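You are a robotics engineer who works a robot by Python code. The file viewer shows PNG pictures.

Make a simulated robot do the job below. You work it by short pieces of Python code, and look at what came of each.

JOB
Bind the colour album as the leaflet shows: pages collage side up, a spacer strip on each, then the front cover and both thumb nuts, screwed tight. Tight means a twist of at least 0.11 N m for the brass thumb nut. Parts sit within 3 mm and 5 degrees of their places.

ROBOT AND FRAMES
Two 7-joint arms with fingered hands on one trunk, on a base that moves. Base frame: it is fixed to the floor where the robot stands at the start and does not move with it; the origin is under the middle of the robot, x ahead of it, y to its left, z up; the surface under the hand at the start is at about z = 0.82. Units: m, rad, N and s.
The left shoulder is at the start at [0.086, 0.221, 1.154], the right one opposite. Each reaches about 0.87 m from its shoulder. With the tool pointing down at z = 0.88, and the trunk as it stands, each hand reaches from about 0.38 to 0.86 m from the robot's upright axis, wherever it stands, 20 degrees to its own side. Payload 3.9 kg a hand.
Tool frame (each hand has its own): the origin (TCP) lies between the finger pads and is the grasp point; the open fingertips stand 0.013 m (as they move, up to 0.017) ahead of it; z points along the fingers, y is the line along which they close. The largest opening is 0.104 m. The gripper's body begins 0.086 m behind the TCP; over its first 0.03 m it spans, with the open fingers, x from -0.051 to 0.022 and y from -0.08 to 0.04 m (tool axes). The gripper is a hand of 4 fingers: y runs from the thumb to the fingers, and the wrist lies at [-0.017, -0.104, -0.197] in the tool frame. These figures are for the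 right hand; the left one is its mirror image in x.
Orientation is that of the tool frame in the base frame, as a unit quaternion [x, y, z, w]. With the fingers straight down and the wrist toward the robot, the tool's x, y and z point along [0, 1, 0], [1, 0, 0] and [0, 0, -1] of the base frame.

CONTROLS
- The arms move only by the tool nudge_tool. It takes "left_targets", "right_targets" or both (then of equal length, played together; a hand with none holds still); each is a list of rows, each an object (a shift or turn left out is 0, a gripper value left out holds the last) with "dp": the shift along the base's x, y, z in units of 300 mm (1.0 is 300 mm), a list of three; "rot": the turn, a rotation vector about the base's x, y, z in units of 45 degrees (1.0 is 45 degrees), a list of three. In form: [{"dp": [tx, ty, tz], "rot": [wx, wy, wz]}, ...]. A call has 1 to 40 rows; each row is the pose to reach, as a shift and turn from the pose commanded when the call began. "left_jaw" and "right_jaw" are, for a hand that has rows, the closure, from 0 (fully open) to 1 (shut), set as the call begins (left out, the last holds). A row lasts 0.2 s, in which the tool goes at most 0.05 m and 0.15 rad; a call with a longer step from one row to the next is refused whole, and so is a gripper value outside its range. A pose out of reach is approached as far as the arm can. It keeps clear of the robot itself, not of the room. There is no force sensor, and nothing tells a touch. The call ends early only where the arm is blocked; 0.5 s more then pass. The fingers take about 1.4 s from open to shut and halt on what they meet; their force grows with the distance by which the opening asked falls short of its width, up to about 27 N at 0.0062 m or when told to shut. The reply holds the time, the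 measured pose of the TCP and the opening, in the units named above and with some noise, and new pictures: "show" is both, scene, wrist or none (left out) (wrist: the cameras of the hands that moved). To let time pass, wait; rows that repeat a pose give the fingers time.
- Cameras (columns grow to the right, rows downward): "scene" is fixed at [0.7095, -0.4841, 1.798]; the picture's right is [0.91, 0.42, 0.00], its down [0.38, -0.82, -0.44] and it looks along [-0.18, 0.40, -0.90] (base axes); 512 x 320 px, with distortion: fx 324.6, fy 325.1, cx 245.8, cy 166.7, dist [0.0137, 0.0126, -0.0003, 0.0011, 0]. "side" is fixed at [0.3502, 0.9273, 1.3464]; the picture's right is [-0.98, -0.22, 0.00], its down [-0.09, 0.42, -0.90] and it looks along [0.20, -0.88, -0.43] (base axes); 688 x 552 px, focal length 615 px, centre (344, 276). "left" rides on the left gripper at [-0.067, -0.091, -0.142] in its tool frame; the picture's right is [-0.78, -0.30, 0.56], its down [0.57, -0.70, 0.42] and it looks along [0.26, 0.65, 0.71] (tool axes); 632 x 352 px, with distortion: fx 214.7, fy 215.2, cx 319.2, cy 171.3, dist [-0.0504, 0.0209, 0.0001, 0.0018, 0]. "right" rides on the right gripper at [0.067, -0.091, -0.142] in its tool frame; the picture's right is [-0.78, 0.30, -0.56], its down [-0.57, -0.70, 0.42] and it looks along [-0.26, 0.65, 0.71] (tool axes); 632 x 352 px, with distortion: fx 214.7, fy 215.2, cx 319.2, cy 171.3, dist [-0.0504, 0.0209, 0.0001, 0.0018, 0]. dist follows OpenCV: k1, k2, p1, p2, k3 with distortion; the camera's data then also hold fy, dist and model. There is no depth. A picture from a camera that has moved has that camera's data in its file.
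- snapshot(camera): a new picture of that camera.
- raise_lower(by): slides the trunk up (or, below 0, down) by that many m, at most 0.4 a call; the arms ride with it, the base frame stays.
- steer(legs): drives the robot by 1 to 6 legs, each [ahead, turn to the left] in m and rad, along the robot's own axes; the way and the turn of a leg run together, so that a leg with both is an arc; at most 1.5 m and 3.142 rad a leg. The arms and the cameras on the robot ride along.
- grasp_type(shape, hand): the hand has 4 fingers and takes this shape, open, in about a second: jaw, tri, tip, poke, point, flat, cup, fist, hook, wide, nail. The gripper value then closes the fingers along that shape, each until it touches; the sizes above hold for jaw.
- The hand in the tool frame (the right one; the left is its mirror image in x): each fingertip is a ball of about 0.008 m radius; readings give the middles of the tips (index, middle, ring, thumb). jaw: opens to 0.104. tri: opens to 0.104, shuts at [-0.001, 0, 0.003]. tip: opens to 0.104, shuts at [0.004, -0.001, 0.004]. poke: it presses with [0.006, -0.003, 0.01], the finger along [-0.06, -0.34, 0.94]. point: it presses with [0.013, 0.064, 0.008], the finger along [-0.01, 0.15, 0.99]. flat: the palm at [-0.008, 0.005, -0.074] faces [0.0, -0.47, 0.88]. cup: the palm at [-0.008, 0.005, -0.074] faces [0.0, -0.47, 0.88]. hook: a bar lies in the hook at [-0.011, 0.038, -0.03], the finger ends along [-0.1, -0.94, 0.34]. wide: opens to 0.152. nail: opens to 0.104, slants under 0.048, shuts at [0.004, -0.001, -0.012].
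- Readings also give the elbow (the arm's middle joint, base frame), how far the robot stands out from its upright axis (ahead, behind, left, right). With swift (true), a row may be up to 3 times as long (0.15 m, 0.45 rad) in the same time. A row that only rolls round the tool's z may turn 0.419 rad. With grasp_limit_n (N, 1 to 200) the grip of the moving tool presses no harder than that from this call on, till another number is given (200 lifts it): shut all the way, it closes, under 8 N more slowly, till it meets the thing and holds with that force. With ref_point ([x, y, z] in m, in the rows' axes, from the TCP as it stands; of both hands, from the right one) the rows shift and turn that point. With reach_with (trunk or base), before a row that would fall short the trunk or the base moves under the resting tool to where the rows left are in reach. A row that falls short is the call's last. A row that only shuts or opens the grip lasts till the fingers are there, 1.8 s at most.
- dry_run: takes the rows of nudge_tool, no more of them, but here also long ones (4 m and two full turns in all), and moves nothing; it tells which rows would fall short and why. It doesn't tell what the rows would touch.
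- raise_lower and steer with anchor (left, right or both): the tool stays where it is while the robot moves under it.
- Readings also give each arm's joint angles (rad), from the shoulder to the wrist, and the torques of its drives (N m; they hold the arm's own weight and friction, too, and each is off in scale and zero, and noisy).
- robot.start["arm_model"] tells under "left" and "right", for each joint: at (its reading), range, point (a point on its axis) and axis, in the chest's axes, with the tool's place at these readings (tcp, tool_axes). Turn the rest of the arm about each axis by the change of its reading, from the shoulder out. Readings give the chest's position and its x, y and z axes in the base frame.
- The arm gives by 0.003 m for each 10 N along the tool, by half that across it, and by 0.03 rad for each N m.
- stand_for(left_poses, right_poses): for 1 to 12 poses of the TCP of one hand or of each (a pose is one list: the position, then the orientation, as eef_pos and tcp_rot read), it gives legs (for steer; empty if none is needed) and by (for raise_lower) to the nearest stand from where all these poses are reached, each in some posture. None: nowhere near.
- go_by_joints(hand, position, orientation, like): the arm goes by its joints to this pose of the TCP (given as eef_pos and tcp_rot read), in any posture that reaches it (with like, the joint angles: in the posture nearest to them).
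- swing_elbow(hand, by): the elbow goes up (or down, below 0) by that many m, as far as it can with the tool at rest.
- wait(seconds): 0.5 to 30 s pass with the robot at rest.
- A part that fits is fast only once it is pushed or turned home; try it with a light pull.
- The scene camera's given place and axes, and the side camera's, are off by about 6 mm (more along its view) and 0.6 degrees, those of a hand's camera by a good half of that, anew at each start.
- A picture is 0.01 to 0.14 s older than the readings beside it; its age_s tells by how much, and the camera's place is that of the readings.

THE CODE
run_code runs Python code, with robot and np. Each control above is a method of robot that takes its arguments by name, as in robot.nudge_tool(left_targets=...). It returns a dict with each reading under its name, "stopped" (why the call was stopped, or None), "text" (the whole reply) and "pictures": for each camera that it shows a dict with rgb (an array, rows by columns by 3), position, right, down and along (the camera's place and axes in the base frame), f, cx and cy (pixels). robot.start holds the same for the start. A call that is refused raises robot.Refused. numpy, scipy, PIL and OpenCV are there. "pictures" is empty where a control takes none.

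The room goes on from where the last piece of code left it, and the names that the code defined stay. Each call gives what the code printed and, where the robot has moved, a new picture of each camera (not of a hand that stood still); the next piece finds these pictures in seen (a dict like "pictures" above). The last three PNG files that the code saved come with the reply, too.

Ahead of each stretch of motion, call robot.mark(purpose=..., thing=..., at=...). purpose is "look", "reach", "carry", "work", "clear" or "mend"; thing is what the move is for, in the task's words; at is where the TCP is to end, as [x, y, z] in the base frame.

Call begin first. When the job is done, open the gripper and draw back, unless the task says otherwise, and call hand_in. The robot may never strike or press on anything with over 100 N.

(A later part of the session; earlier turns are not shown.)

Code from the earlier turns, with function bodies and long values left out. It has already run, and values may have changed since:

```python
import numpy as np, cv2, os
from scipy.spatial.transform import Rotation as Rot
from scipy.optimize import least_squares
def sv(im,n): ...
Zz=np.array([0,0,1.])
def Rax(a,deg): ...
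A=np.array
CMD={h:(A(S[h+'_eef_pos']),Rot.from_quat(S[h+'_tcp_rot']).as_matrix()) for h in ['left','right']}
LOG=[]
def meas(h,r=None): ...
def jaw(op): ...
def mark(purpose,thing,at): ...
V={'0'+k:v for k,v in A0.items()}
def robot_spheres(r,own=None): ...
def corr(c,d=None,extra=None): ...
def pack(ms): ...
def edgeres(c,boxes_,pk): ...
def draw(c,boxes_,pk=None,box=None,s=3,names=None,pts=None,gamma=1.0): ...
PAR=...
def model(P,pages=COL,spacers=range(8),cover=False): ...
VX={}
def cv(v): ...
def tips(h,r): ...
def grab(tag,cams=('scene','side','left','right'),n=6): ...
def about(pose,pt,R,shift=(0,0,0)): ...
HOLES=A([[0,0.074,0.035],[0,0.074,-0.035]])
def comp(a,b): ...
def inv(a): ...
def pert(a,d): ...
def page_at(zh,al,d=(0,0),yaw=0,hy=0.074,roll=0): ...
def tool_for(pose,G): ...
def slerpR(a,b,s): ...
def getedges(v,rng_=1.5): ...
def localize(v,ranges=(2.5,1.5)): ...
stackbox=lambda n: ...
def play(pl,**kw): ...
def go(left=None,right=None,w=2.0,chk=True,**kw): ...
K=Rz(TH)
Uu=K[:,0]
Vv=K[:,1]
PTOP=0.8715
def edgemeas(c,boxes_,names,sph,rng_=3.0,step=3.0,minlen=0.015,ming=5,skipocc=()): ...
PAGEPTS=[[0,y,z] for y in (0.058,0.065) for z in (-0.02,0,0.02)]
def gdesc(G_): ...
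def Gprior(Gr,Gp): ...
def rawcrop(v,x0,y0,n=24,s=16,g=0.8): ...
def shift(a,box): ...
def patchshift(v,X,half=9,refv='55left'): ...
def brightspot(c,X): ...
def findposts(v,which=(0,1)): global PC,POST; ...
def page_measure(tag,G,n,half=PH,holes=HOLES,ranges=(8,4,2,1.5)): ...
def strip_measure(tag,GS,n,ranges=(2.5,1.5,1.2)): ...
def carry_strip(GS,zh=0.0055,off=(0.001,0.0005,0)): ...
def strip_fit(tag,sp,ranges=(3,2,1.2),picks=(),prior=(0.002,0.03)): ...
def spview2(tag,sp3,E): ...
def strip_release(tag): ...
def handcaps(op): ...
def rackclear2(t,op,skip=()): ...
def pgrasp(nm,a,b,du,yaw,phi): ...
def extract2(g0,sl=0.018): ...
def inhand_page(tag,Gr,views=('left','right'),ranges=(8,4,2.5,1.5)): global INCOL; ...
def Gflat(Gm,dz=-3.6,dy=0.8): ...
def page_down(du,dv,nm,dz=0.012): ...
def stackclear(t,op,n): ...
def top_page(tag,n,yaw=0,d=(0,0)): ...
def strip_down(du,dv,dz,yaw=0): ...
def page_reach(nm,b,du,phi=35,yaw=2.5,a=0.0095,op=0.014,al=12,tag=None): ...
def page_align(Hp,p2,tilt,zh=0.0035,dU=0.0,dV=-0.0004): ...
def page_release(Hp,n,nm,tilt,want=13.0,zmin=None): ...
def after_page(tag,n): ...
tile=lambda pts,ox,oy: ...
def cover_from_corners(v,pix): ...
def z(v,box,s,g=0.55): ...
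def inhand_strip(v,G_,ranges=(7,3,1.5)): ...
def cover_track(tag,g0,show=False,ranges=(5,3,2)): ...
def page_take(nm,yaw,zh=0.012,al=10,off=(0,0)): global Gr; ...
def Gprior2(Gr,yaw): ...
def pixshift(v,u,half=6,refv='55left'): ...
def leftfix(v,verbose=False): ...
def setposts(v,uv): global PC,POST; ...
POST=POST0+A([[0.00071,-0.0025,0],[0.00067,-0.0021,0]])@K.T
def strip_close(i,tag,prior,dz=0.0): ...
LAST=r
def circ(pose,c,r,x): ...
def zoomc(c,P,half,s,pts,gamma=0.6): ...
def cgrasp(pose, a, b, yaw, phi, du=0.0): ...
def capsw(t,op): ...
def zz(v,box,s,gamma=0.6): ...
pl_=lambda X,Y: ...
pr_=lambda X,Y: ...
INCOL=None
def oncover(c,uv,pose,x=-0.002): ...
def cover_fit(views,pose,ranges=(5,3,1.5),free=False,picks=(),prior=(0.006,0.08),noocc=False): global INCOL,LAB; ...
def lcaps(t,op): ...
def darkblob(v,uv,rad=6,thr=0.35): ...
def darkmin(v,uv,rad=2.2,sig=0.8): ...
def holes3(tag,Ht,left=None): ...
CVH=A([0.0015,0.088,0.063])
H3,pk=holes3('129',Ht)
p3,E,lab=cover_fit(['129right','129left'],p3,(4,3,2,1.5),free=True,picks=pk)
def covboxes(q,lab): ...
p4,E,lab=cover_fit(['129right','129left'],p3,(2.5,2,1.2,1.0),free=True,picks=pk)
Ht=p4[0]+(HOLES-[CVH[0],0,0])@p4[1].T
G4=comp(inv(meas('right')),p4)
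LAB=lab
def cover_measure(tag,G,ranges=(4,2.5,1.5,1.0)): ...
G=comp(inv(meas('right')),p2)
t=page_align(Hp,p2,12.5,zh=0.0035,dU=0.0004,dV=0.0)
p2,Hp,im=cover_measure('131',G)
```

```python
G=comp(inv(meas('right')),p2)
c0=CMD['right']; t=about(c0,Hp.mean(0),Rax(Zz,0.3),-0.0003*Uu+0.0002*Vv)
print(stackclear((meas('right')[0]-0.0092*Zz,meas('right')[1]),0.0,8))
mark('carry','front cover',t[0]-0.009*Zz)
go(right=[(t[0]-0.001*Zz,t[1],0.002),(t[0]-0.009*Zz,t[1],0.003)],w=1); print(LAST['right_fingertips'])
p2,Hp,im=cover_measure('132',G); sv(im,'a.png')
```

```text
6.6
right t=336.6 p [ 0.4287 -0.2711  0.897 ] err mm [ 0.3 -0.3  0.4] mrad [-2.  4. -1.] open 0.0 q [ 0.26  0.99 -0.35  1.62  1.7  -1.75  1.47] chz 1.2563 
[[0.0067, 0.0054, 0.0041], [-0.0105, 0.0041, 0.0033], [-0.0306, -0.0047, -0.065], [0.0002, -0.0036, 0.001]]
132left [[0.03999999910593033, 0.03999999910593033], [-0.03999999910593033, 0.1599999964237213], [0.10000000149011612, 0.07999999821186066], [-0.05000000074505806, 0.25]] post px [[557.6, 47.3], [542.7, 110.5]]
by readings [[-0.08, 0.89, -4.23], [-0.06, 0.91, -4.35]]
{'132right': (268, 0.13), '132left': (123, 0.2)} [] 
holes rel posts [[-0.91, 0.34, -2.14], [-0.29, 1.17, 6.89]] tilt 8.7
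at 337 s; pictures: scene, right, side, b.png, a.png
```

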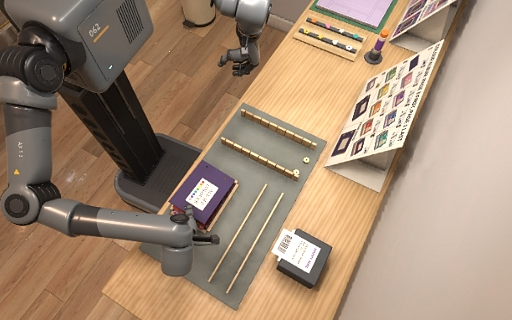

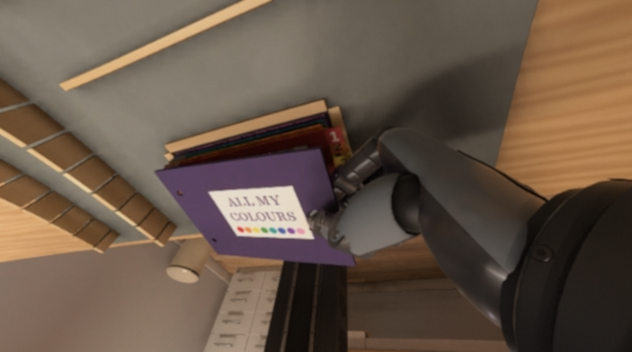

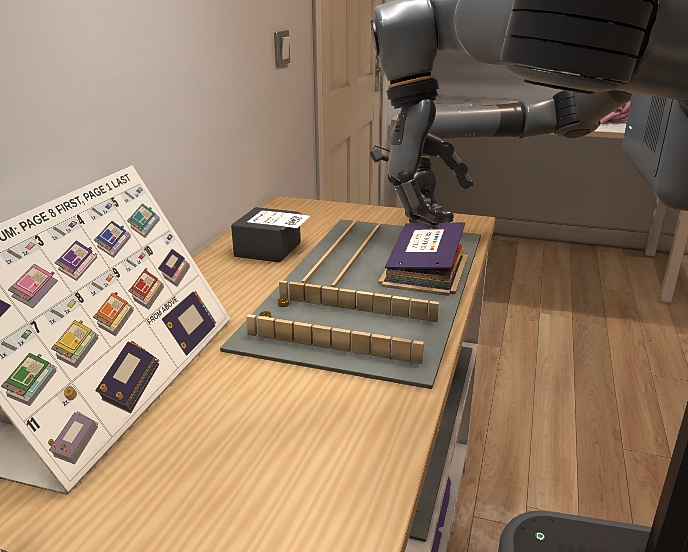

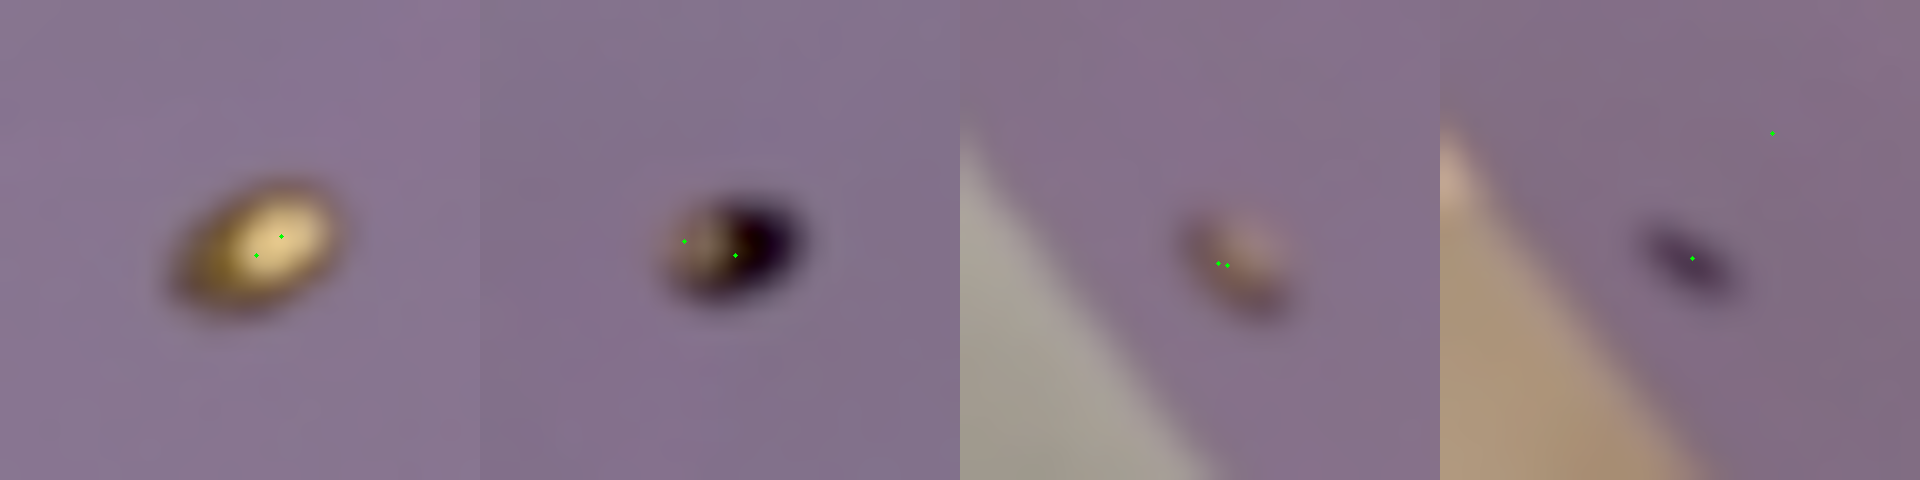

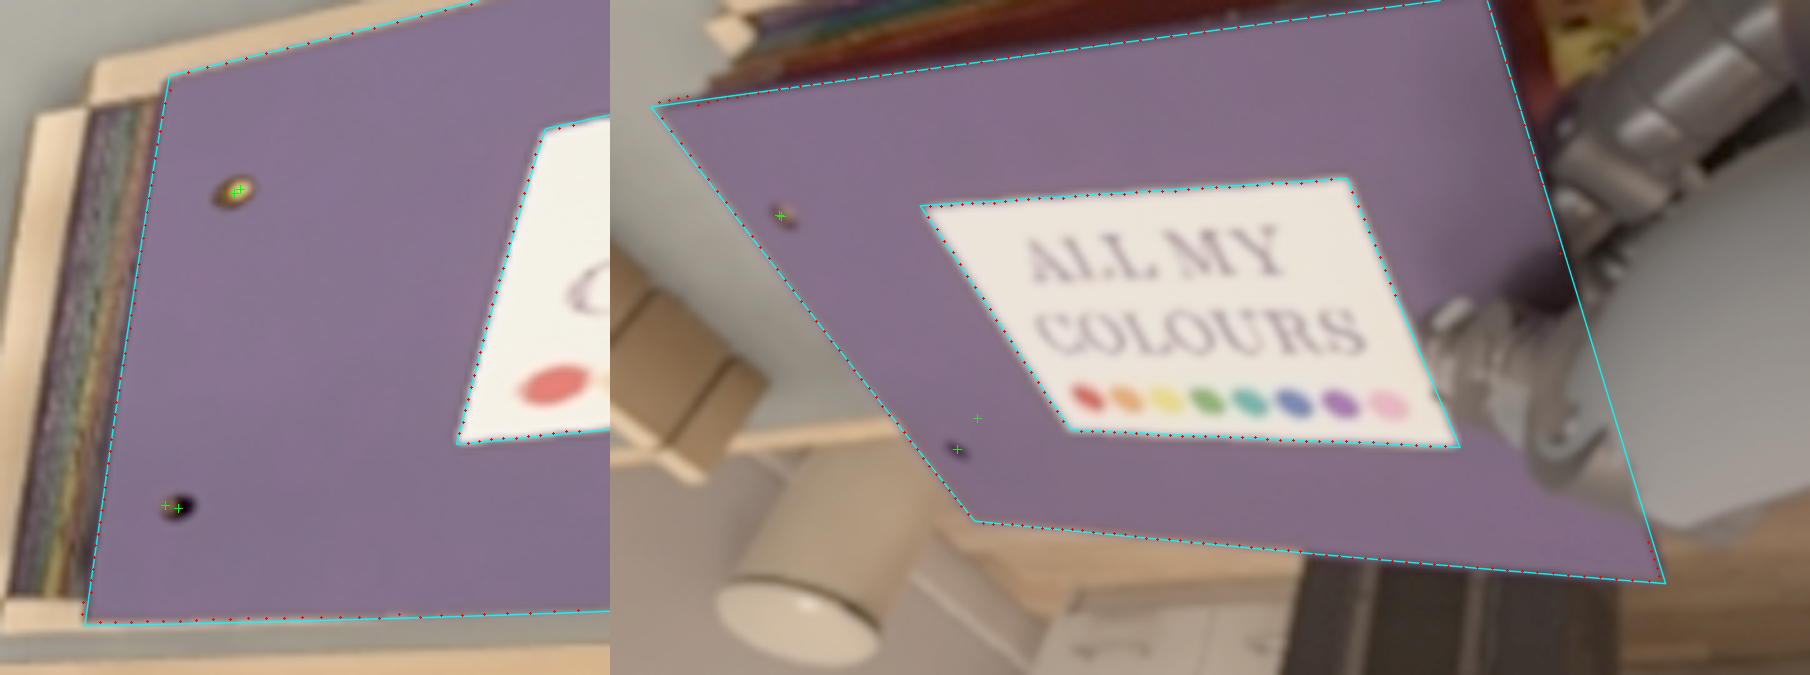

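```python
def cover_to(p2,Hwant,tilt):
    Hp=p2[0]+HOLES@p2[1].T
    a=Hp[0]-Hp[1]; a/=np.linalg.norm(a); b=Hwant[0]-Hwant[1]; b/=np.linalg.norm(b); R=Rot.from_rotvec(np.cross(a,b)).as_matrix()
    cur=np.degrees(np.arcsin(-(R@p2[1])[2,1])); R=Rax(b,-(tilt-cur))@R
    m=Hp.mean(0); return about(CMD['right'],m,R,Hwant.mean(0)-m),about(meas('right'),m,R,Hwant.mean(0)-m)
G=comp(inv(meas('right')),p2); print('right tips',((tips('right',LAST)-p2[0])@p2[1]*1e3).round(1).tolist())
Hw=POST+A([[0.0,0.0,-0.0025],[0.0002,0.0,0.003]])@K.T
t,tm=cover_to(p2,Hw,11.5); print((t[0]-CMD['right'][0])*1e3,np.degrees(Rot.from_matrix(t[1]@CMD['right'][1].T).as_rotvec()),stackclear(meas('right'),0,8),stackclear(tm,0,8))
mark('mend','front cover',t[0])
go(right=[(*t,0.002,0.02)],w=1); print(LAST['right_fingertips'])
p2,Hp,im=cover_measure('133',G); sv(im,'a.png')
```

```text
right tips [[4.4, -64.2, 2.0], [4.7, -74.5, -11.9], [-13.4, -141.1, 7.6], [-4.3, -69.7, -3.2]]
[1.8338 0.3194 4.6771] [-3.0192 -2.607   0.9684] 7.0 12.6
right t=337.9 p [ 0.4303 -0.27    0.9002] err mm [ 0.1  0.4 -1. ] mrad [ 0.  2. -5.] open 0.0 q [ 0.26  1.01 -0.35  1.69  1.66 -1.73  1.49] chz 1.2563 
[[0.0067, 0.0054, 0.0041], [-0.0111, 0.0027, 0.0033], [-0.0306, -0.0047, -0.065], [0.0002, -0.0036, 0.001]]
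133left [[0.03999999910593033, 0.009999999776482582], [-0.15000000596046448, 0.15000000596046448], [0.009999999776482582, 0.07000000029802322], [-0.28999999165534973, 0.18000000715255737]] post px [[557.5, 47.3], [542.6, 110.5]]
by readings [[0.28, 0.67, -3.64], [0.51, 0.92, 1.75]]
{'133right': (273, 0.16), '133left': (104, 0.35)} [] 
holes rel posts [[1.5, 1.63, -2.33], [2.0, 2.24, 5.79]] tilt 11.1
at 338 s; pictures: scene, right, side, b.png, a.png
```

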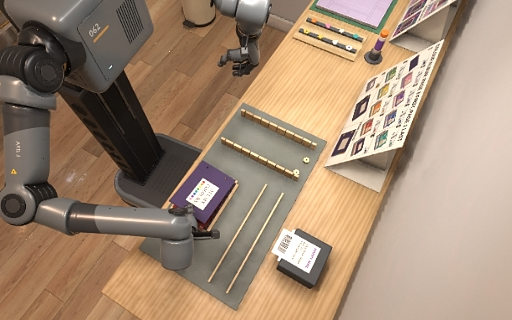

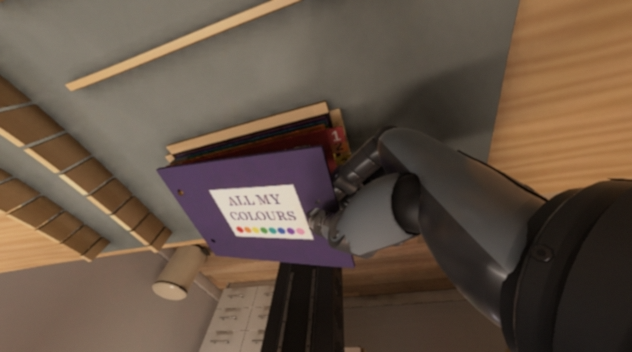

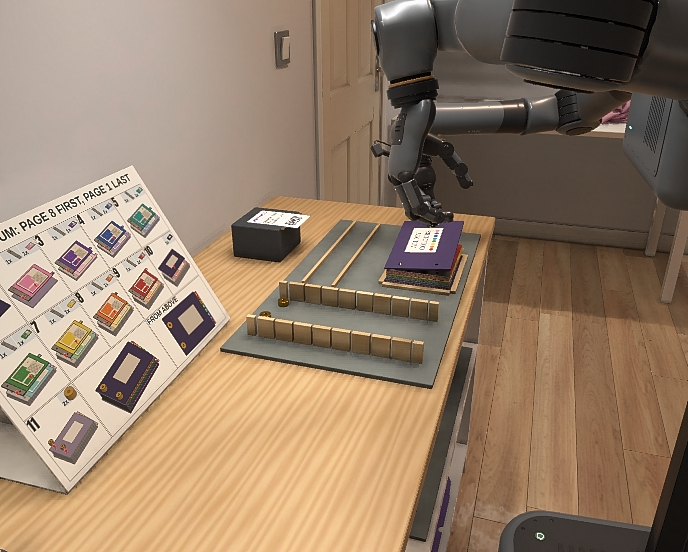

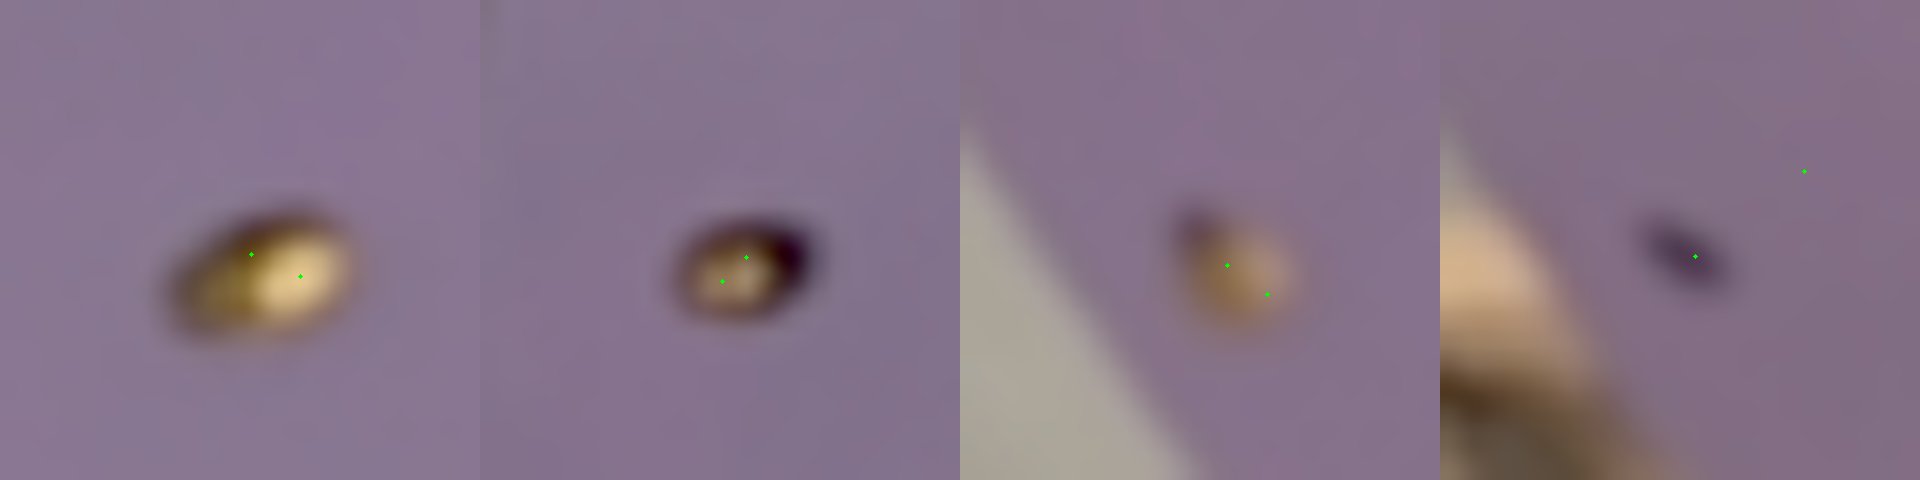

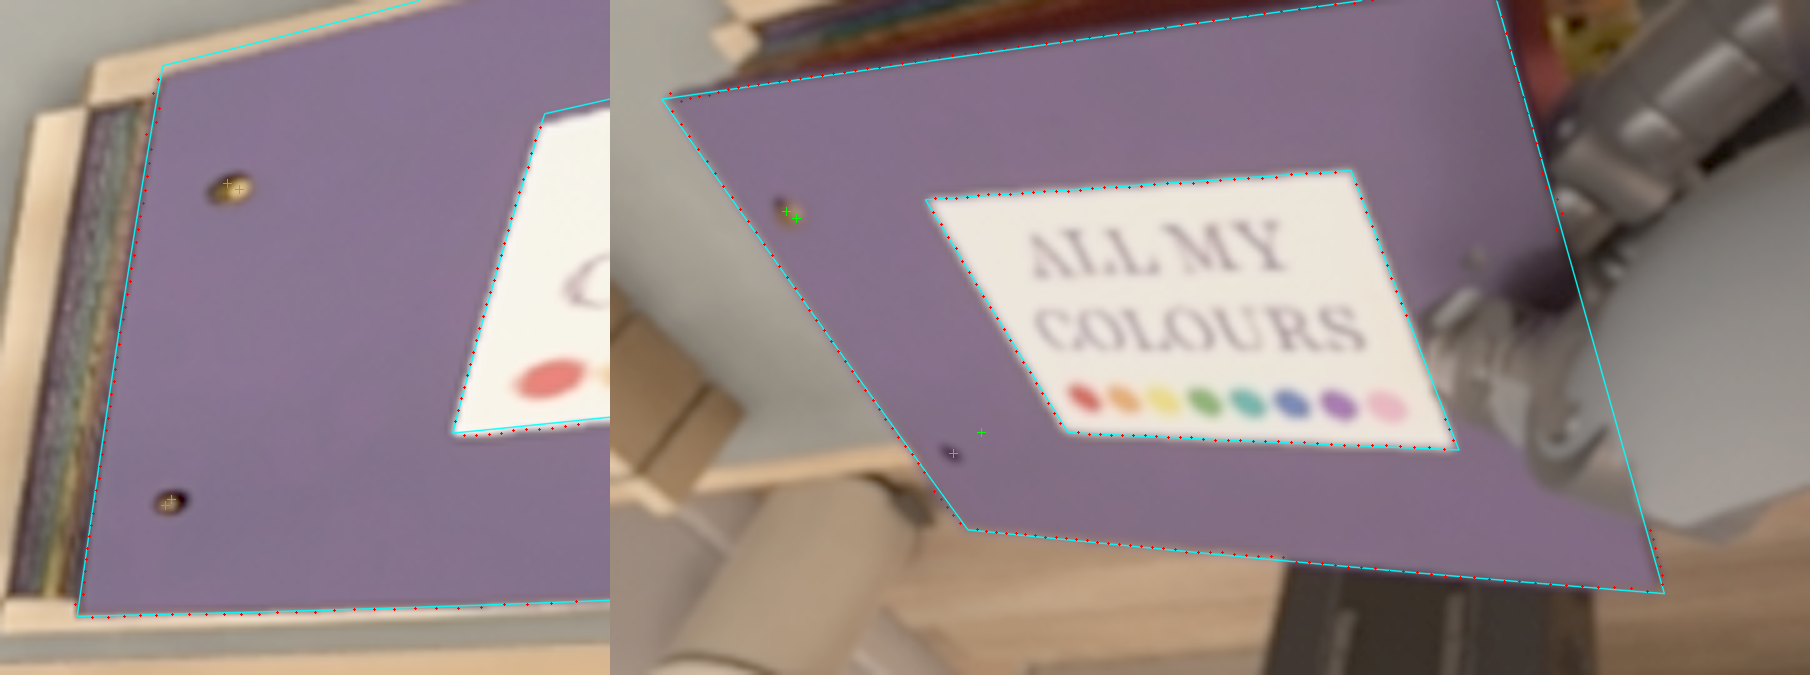

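```python
for tg in ('129','130','131','132','133'): print(tg,(VX[tg+'right']*1e3).round(2))
def cover_joint(tag,pose,ranges=(3,2,1.5,1.0),side=False):
    # cover pose and a correction of the right camera together; the left camera is tied to the posts
    global INCOL
    vr,vl=tag+'right',tag+'left'; p0=pose; x0=VX[vr].copy(); Bm=model(PAR); Es=getedges(vr,1.5)
    for rg_ in ranges:
        E={}
        for v in (vr,vl):
            c=cv(v); B=covboxes(pose,LAB); sph=robot_spheres(c['rd'],c['cam']).copy(); sph[:,3]*=0.85
            INCOL=PAGEPTS
            try: m=edgemeas(c,{'obj':B['obj']},['obj'],sph,rng_=rg_,step=2.5,ming=3)
            finally: INCOL=None
            E[v]=pack(m+edgemeas(c,{'lab':B['lab']},['lab'],sph,rng_=rg_,step=2.5,ming=20))
        cl=cv(vl); rob=lambda e:np.sign(e)*np.sqrt(np.log1p(e*e))
        def f(d,split=False):
            q=pert(pose,d[:6]); B=covboxes(q,LAB); cr=corr(V[vr],None,d[6:]); a,b,c_=edgeres(cr,B,E[vr]),edgeres(cl,B,E[vl]),edgeres(cr,Bm,Es)
            if split: return a,b,c_
            k=0.3*max(1,rg_/1.5); return np.r_[rob(a/k)*0.45,rob(b/k)*0.8,rob(c_/0.7)*0.6,d[6:]/A([0.001]*3+[0.003]*3),(q[0]-p0[0])/0.006]
        s=least_squares(f,np.r_[np.zeros(6),VX[vr]],x_scale=[0.001]*3+[0.01]*3+[0.001]*6); rr=f(s.x,True); pose=pert(pose,s.x[:6]); VX[vr]=s.x[6:]
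    Hp=pose[0]+HOLES@pose[1].T; Ht=pose[0]+(HOLES-[CVH[0],0,0])@pose[1].T
    print([(len(r),round(float(np.median(np.abs(r))),2)) for r in rr],(VX[vr]*1e3).round(2),'holes',((Hp-POST)@K*1e3).round(2).tolist(),'tilt %.1f'%np.degrees(np.arcsin(-pose[1][2,1])))
    im=np.hstack([draw(cv(vl),covboxes(pose,LAB),E[vl],box=(510,10,632,145),s=5,pts=np.r_[Ht,POST],gamma=0.6),draw(cv(vr),covboxes(pose,LAB),E[vr],box=(145,140,385,275),s=5,pts=np.r_[Ht,POST],gamma=0.6)])
    sv(np.hstack([zoomc(cv(tag+c),Ht[i],12,20,np.r_[Ht,POST],0.6) for c in ('left','right') for i in (0,1)]),'b.png')
    return pose,Hp,im
p2,Hp,im=cover_joint('133',p2); sv(im,'a.png'); sv(zz('133side',(370,200,480,300),10),'c.png')
```

```text
129 [-0.02 -0.49 -1.09  0.08 -0.3  -0.77]
130 [-0.73 -0.45 -0.42 -0.5  -1.47 -1.43]
131 [-0.5  -0.9  -0.17  0.25 -0.57 -1.34]
132 [-0.14 -0.72 -0.48  0.01 -0.25 -1.06]
133 [-0.26 -1.14 -1.33  0.53 -0.86 -1.13]
[(269, 0.12), (122, 0.1), (104, 0.5)] [ 2.2  -2.48  0.69  1.2  -0.75 -4.94] holes [[0.53, -0.2, -5.18], [1.04, 0.62, 3.02]] tilt 10.9
at 338 s; pictures: b.png, a.png, c.png
```

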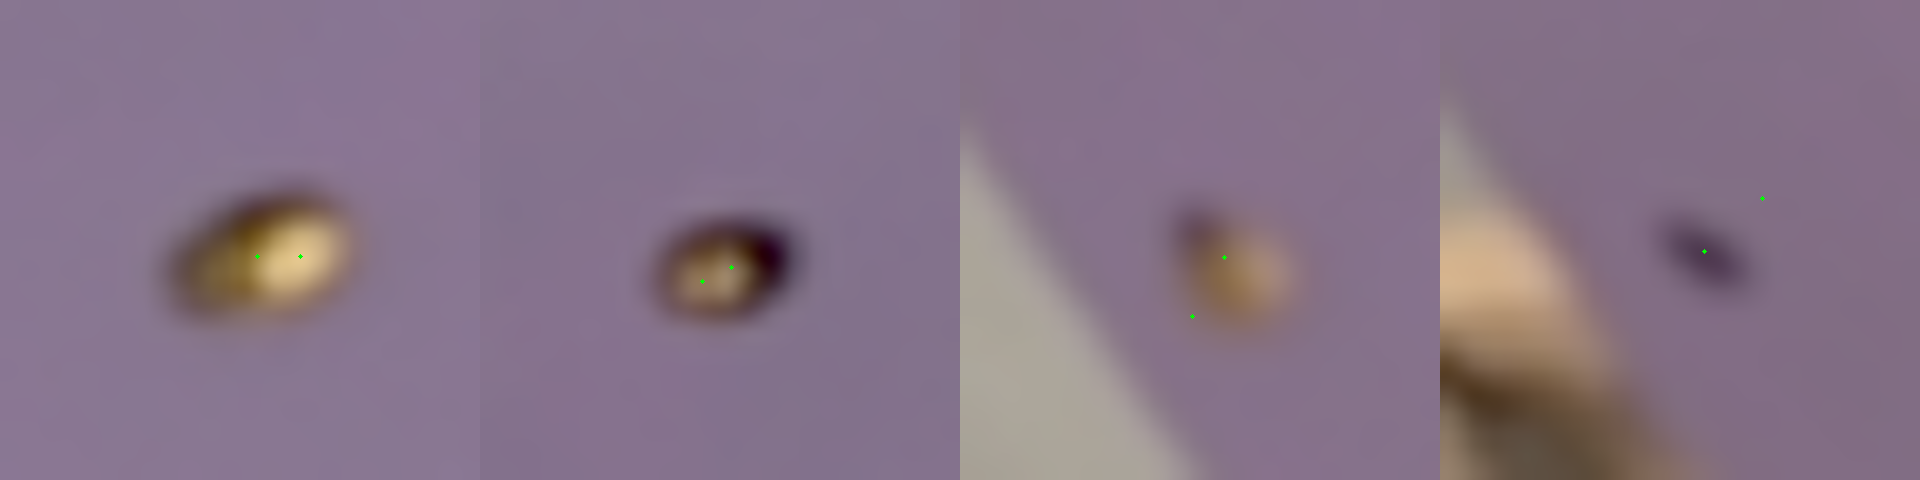

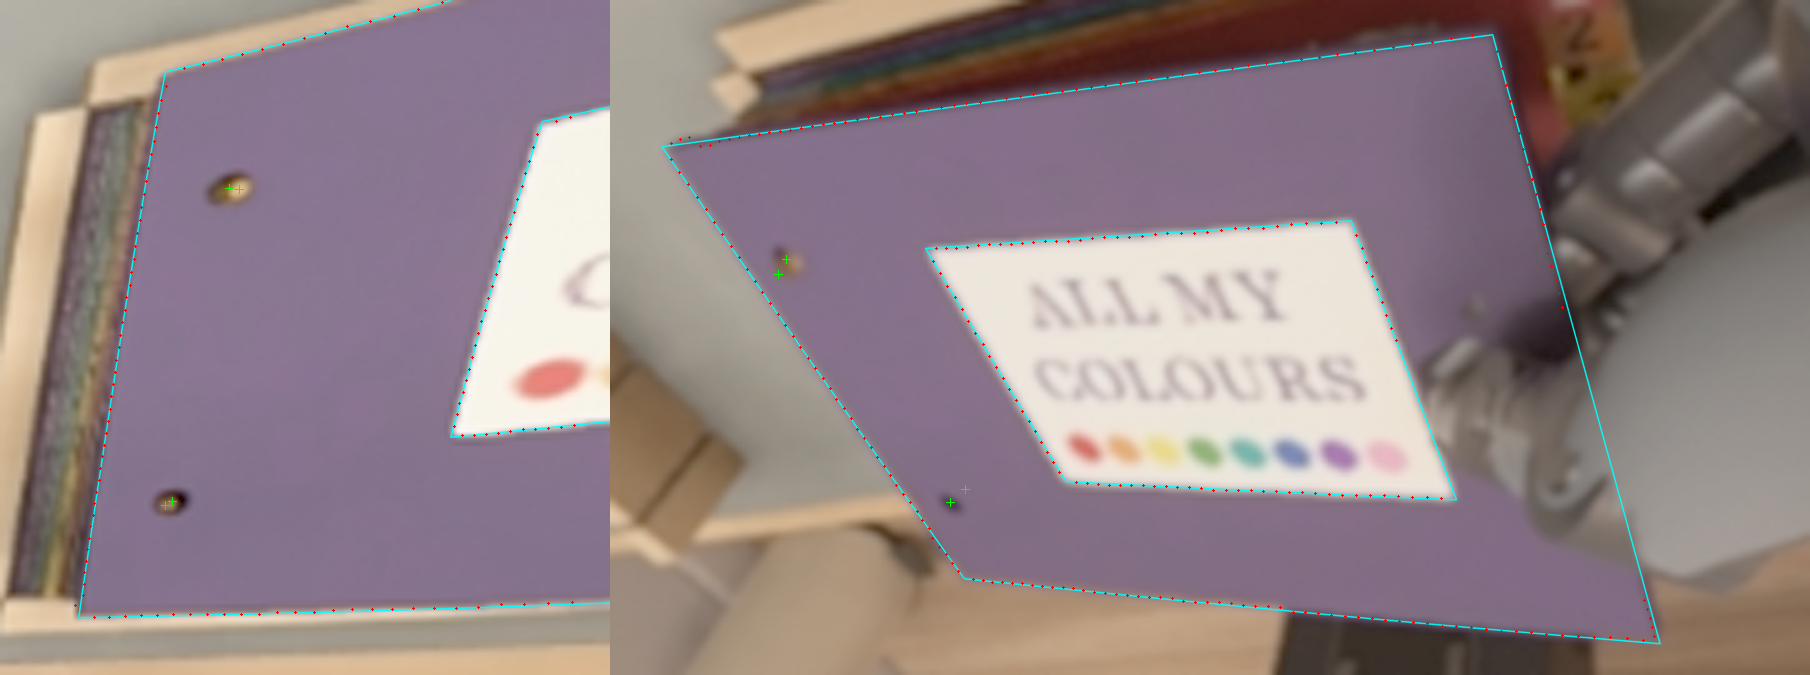

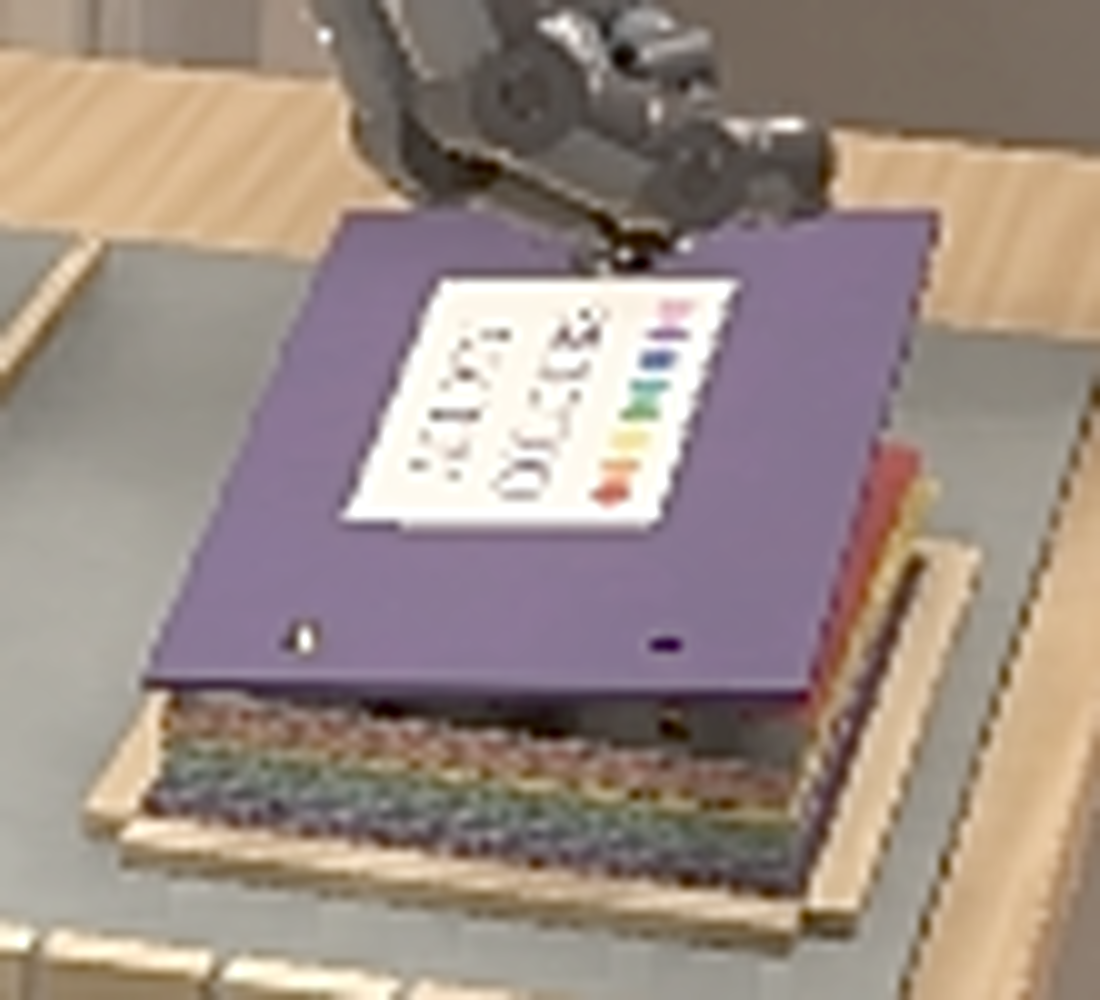

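```python
pA=p2; VX['133right']=A([-0.26,-1.14,-1.33,0.53,-0.86,-1.13])*1e-3
pB,_,_=cover_fit(['133right','133left'],pA,(3,2,1.5,1.0))
pm=((pA[0]+pB[0])/2,slerpR(pA[1],pB[1],0.5)); print(((pm[0]+HOLES@pm[1].T-POST)@K*1e3).round(2))
G=comp(inv(meas('right')),pm)
t1,tm1=cover_to(pm,POST+A([[0.0004,0.0001,-0.0035],[0.0005,0.0001,0.0022]])@K.T,11.3)
t2,tm2=cover_to(pm,POST+A([[0.0003,0.0001,-0.0038],[0.0003,0.0001,-0.0038]])@K.T,11.5)
print((t2[0]-CMD['right'][0])*1e3,np.degrees(Rot.from_matrix(t2[1]@CMD['right'][1].T).as_rotvec()),stackclear(tm2,0,8))
mark('mend','front cover',t2[0])
go(right=[(*t1,0.0015,0.02),(*t2,0.0015,0.02)],w=1); print(LAST['right_fingertips'])
p2,Hp,im=cover_measure('134',G); sv(im,'a.png'); sv(zz('134side',(370,200,480,300),8),'c.png')
```

```text
{'133right': (273, 0.17), '133left': (104, 0.35)} [] 
[[ 1.01  0.72 -3.76]
 [ 1.52  1.43  4.41]]
[-2.9766 -0.4975 -3.3299] [-1.0636 -6.6096  0.6128] 8.6
right t=339.8 p [ 0.4269 -0.2708  0.8973] err mm [-0.4  0.1 -0.6] mrad [-1.  9. -2.] open 0.0 q [ 0.18  1.05 -0.32  1.78  1.61 -1.64  1.46] chz 1.2563 
[[0.0073, 0.0052, 0.0044], [-0.0111, 0.0027, 0.0033], [-0.0306, -0.0047, -0.065], [0.0018, -0.0032, 0.0014]]
134left [[-0.10000000149011612, 0.15000000596046448], [-0.1899999976158142, 0.17000000178813934], [-0.10999999940395355, 0.17000000178813934], [-0.33000001311302185, 0.1899999976158142]] post px [[557.4, 47.4], [542.5, 110.6]]
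by readings [[-0.79, -0.2, -3.97], [-0.76, -0.38, -3.5]]
{'134right': (267, 0.18), '134left': (117, 0.27)} [] 
holes rel posts [[0.88, 1.07, -5.38], [0.91, 1.13, -6.45]] tilt 12.9
at 340 s; pictures: scene, right, side, b.png, a.png, c.png
```

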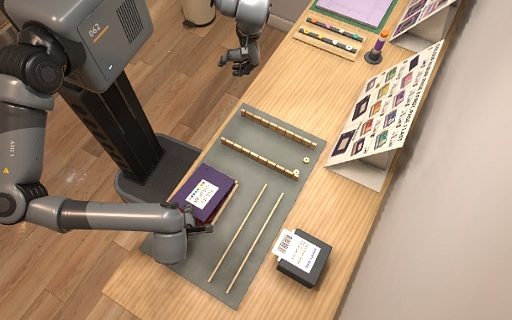

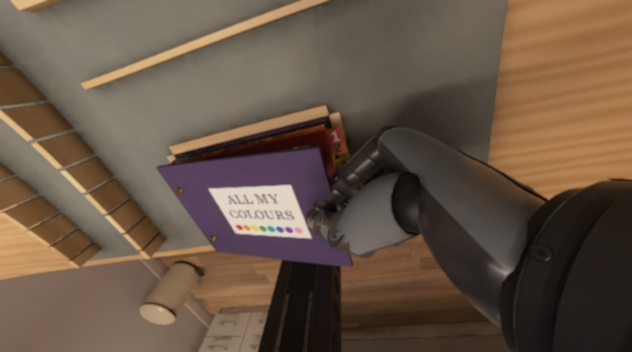

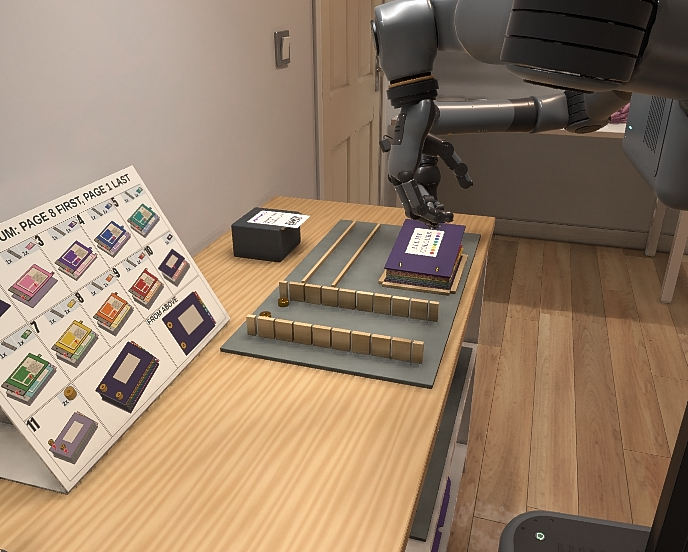

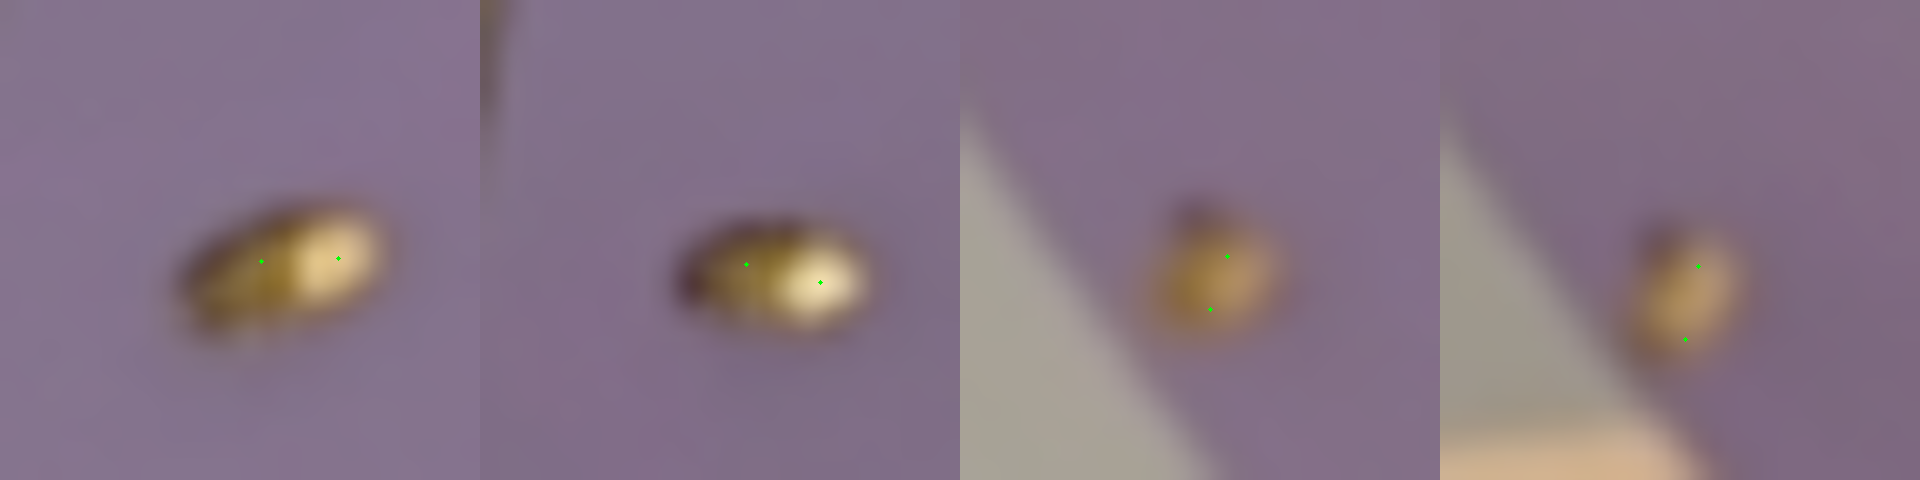

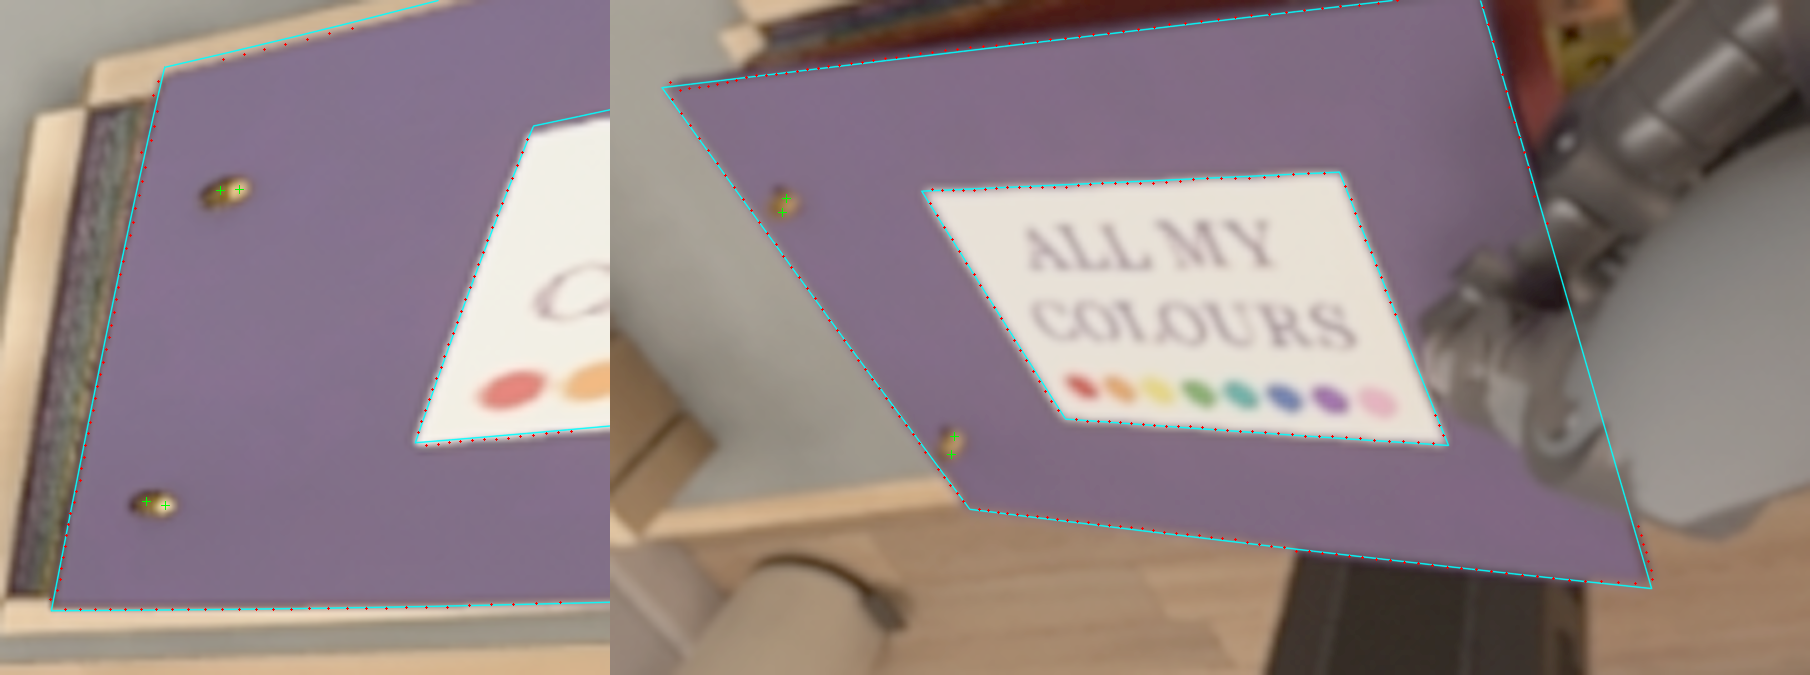

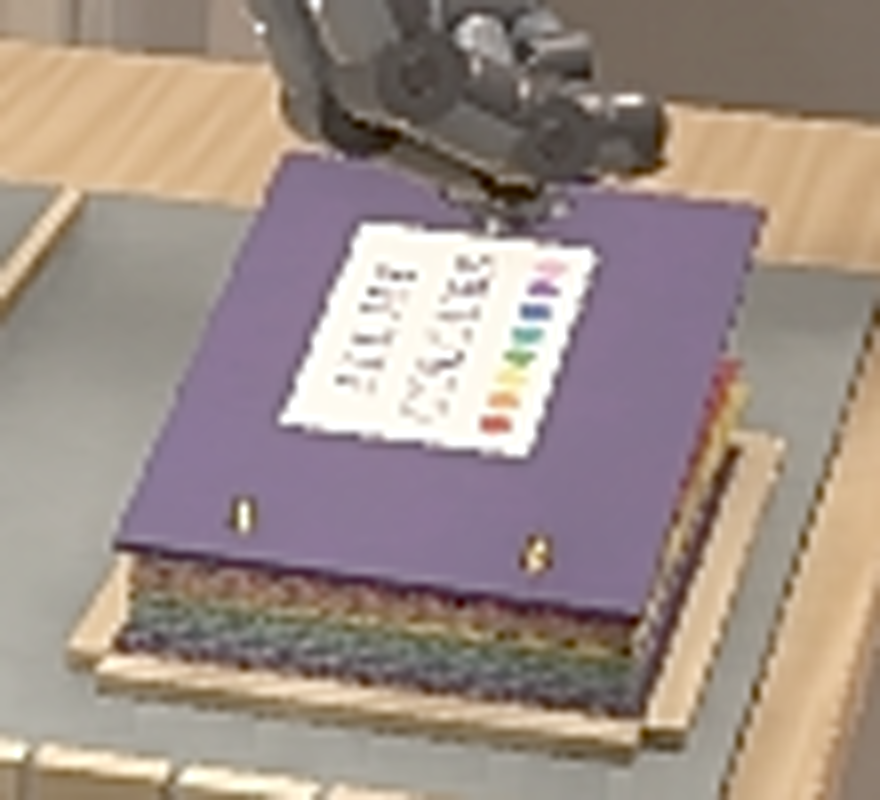

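```python
G=comp(inv(meas('right')),p2); print('right tips',((tips('right',LAST)-p2[0])@p2[1]*1e3).round(1).tolist(),stackclear(meas('right'),0.012,8))
mark('clear','front cover',CMD['right'][0])
play({'right':[CMD['right']]*2},rjaw=jaw(0.012)); print(LAST['right_fingertips'])
p2,Hp,im=cover_measure('135',G,ranges=(6,4,2.5,1.5,1.0)); sv(im,'a.png'); sv(zz('135side',(370,200,480,300),8),'c.png')
print('right tips',((tips('right',LAST)-p2[0])@p2[1]*1e3).round(1).tolist())
```

```text
right tips [[6.0, -65.3, 0.9], [5.7, -76.6, -13.9], [-10.4, -143.1, 6.4], [-2.0, -70.4, -3.6]] 5.0
right t=341.2 p [ 0.4272 -0.2708  0.8969] err mm [-0.1  0.1 -1. ] mrad [-1.  9. -2.] open 0.0114 q [ 0.18  1.04 -0.32  1.78  1.61 -1.64  1.45] chz 1.2563 
[[0.0086, 0.0151, 0.0038], [-0.011, 0.0136, 0.0028], [-0.0299, -0.0076, -0.0555], [0.0001, -0.014, 0.0031]]
135left [[0.019999999552965164, 0.17000000178813934], [-0.10000000149011612, 0.1599999964237213], [0.05000000074505806, 0.07000000029802322], [-0.12999999523162842, 0.699999988079071]] post px [[557.5, 47.4], [542.6, 110.6]]
by readings [[1.18, 1.1, -5.78], [1.21, 1.16, -6.85]]
{'135right': (265, 0.16), '135left': (113, 0.25)} [] 
holes rel posts [[0.86, 2.02, -6.74], [0.88, 1.44, -6.94]] tilt 10.4
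right tips [[8.9, -67.0, 3.1], [9.4, -78.7, -12.7], [-21.2, -134.7, -1.0], [-18.6, -69.2, -9.4]]
at 341 s; pictures: scene, right, side, b.png, a.png, c.png
```

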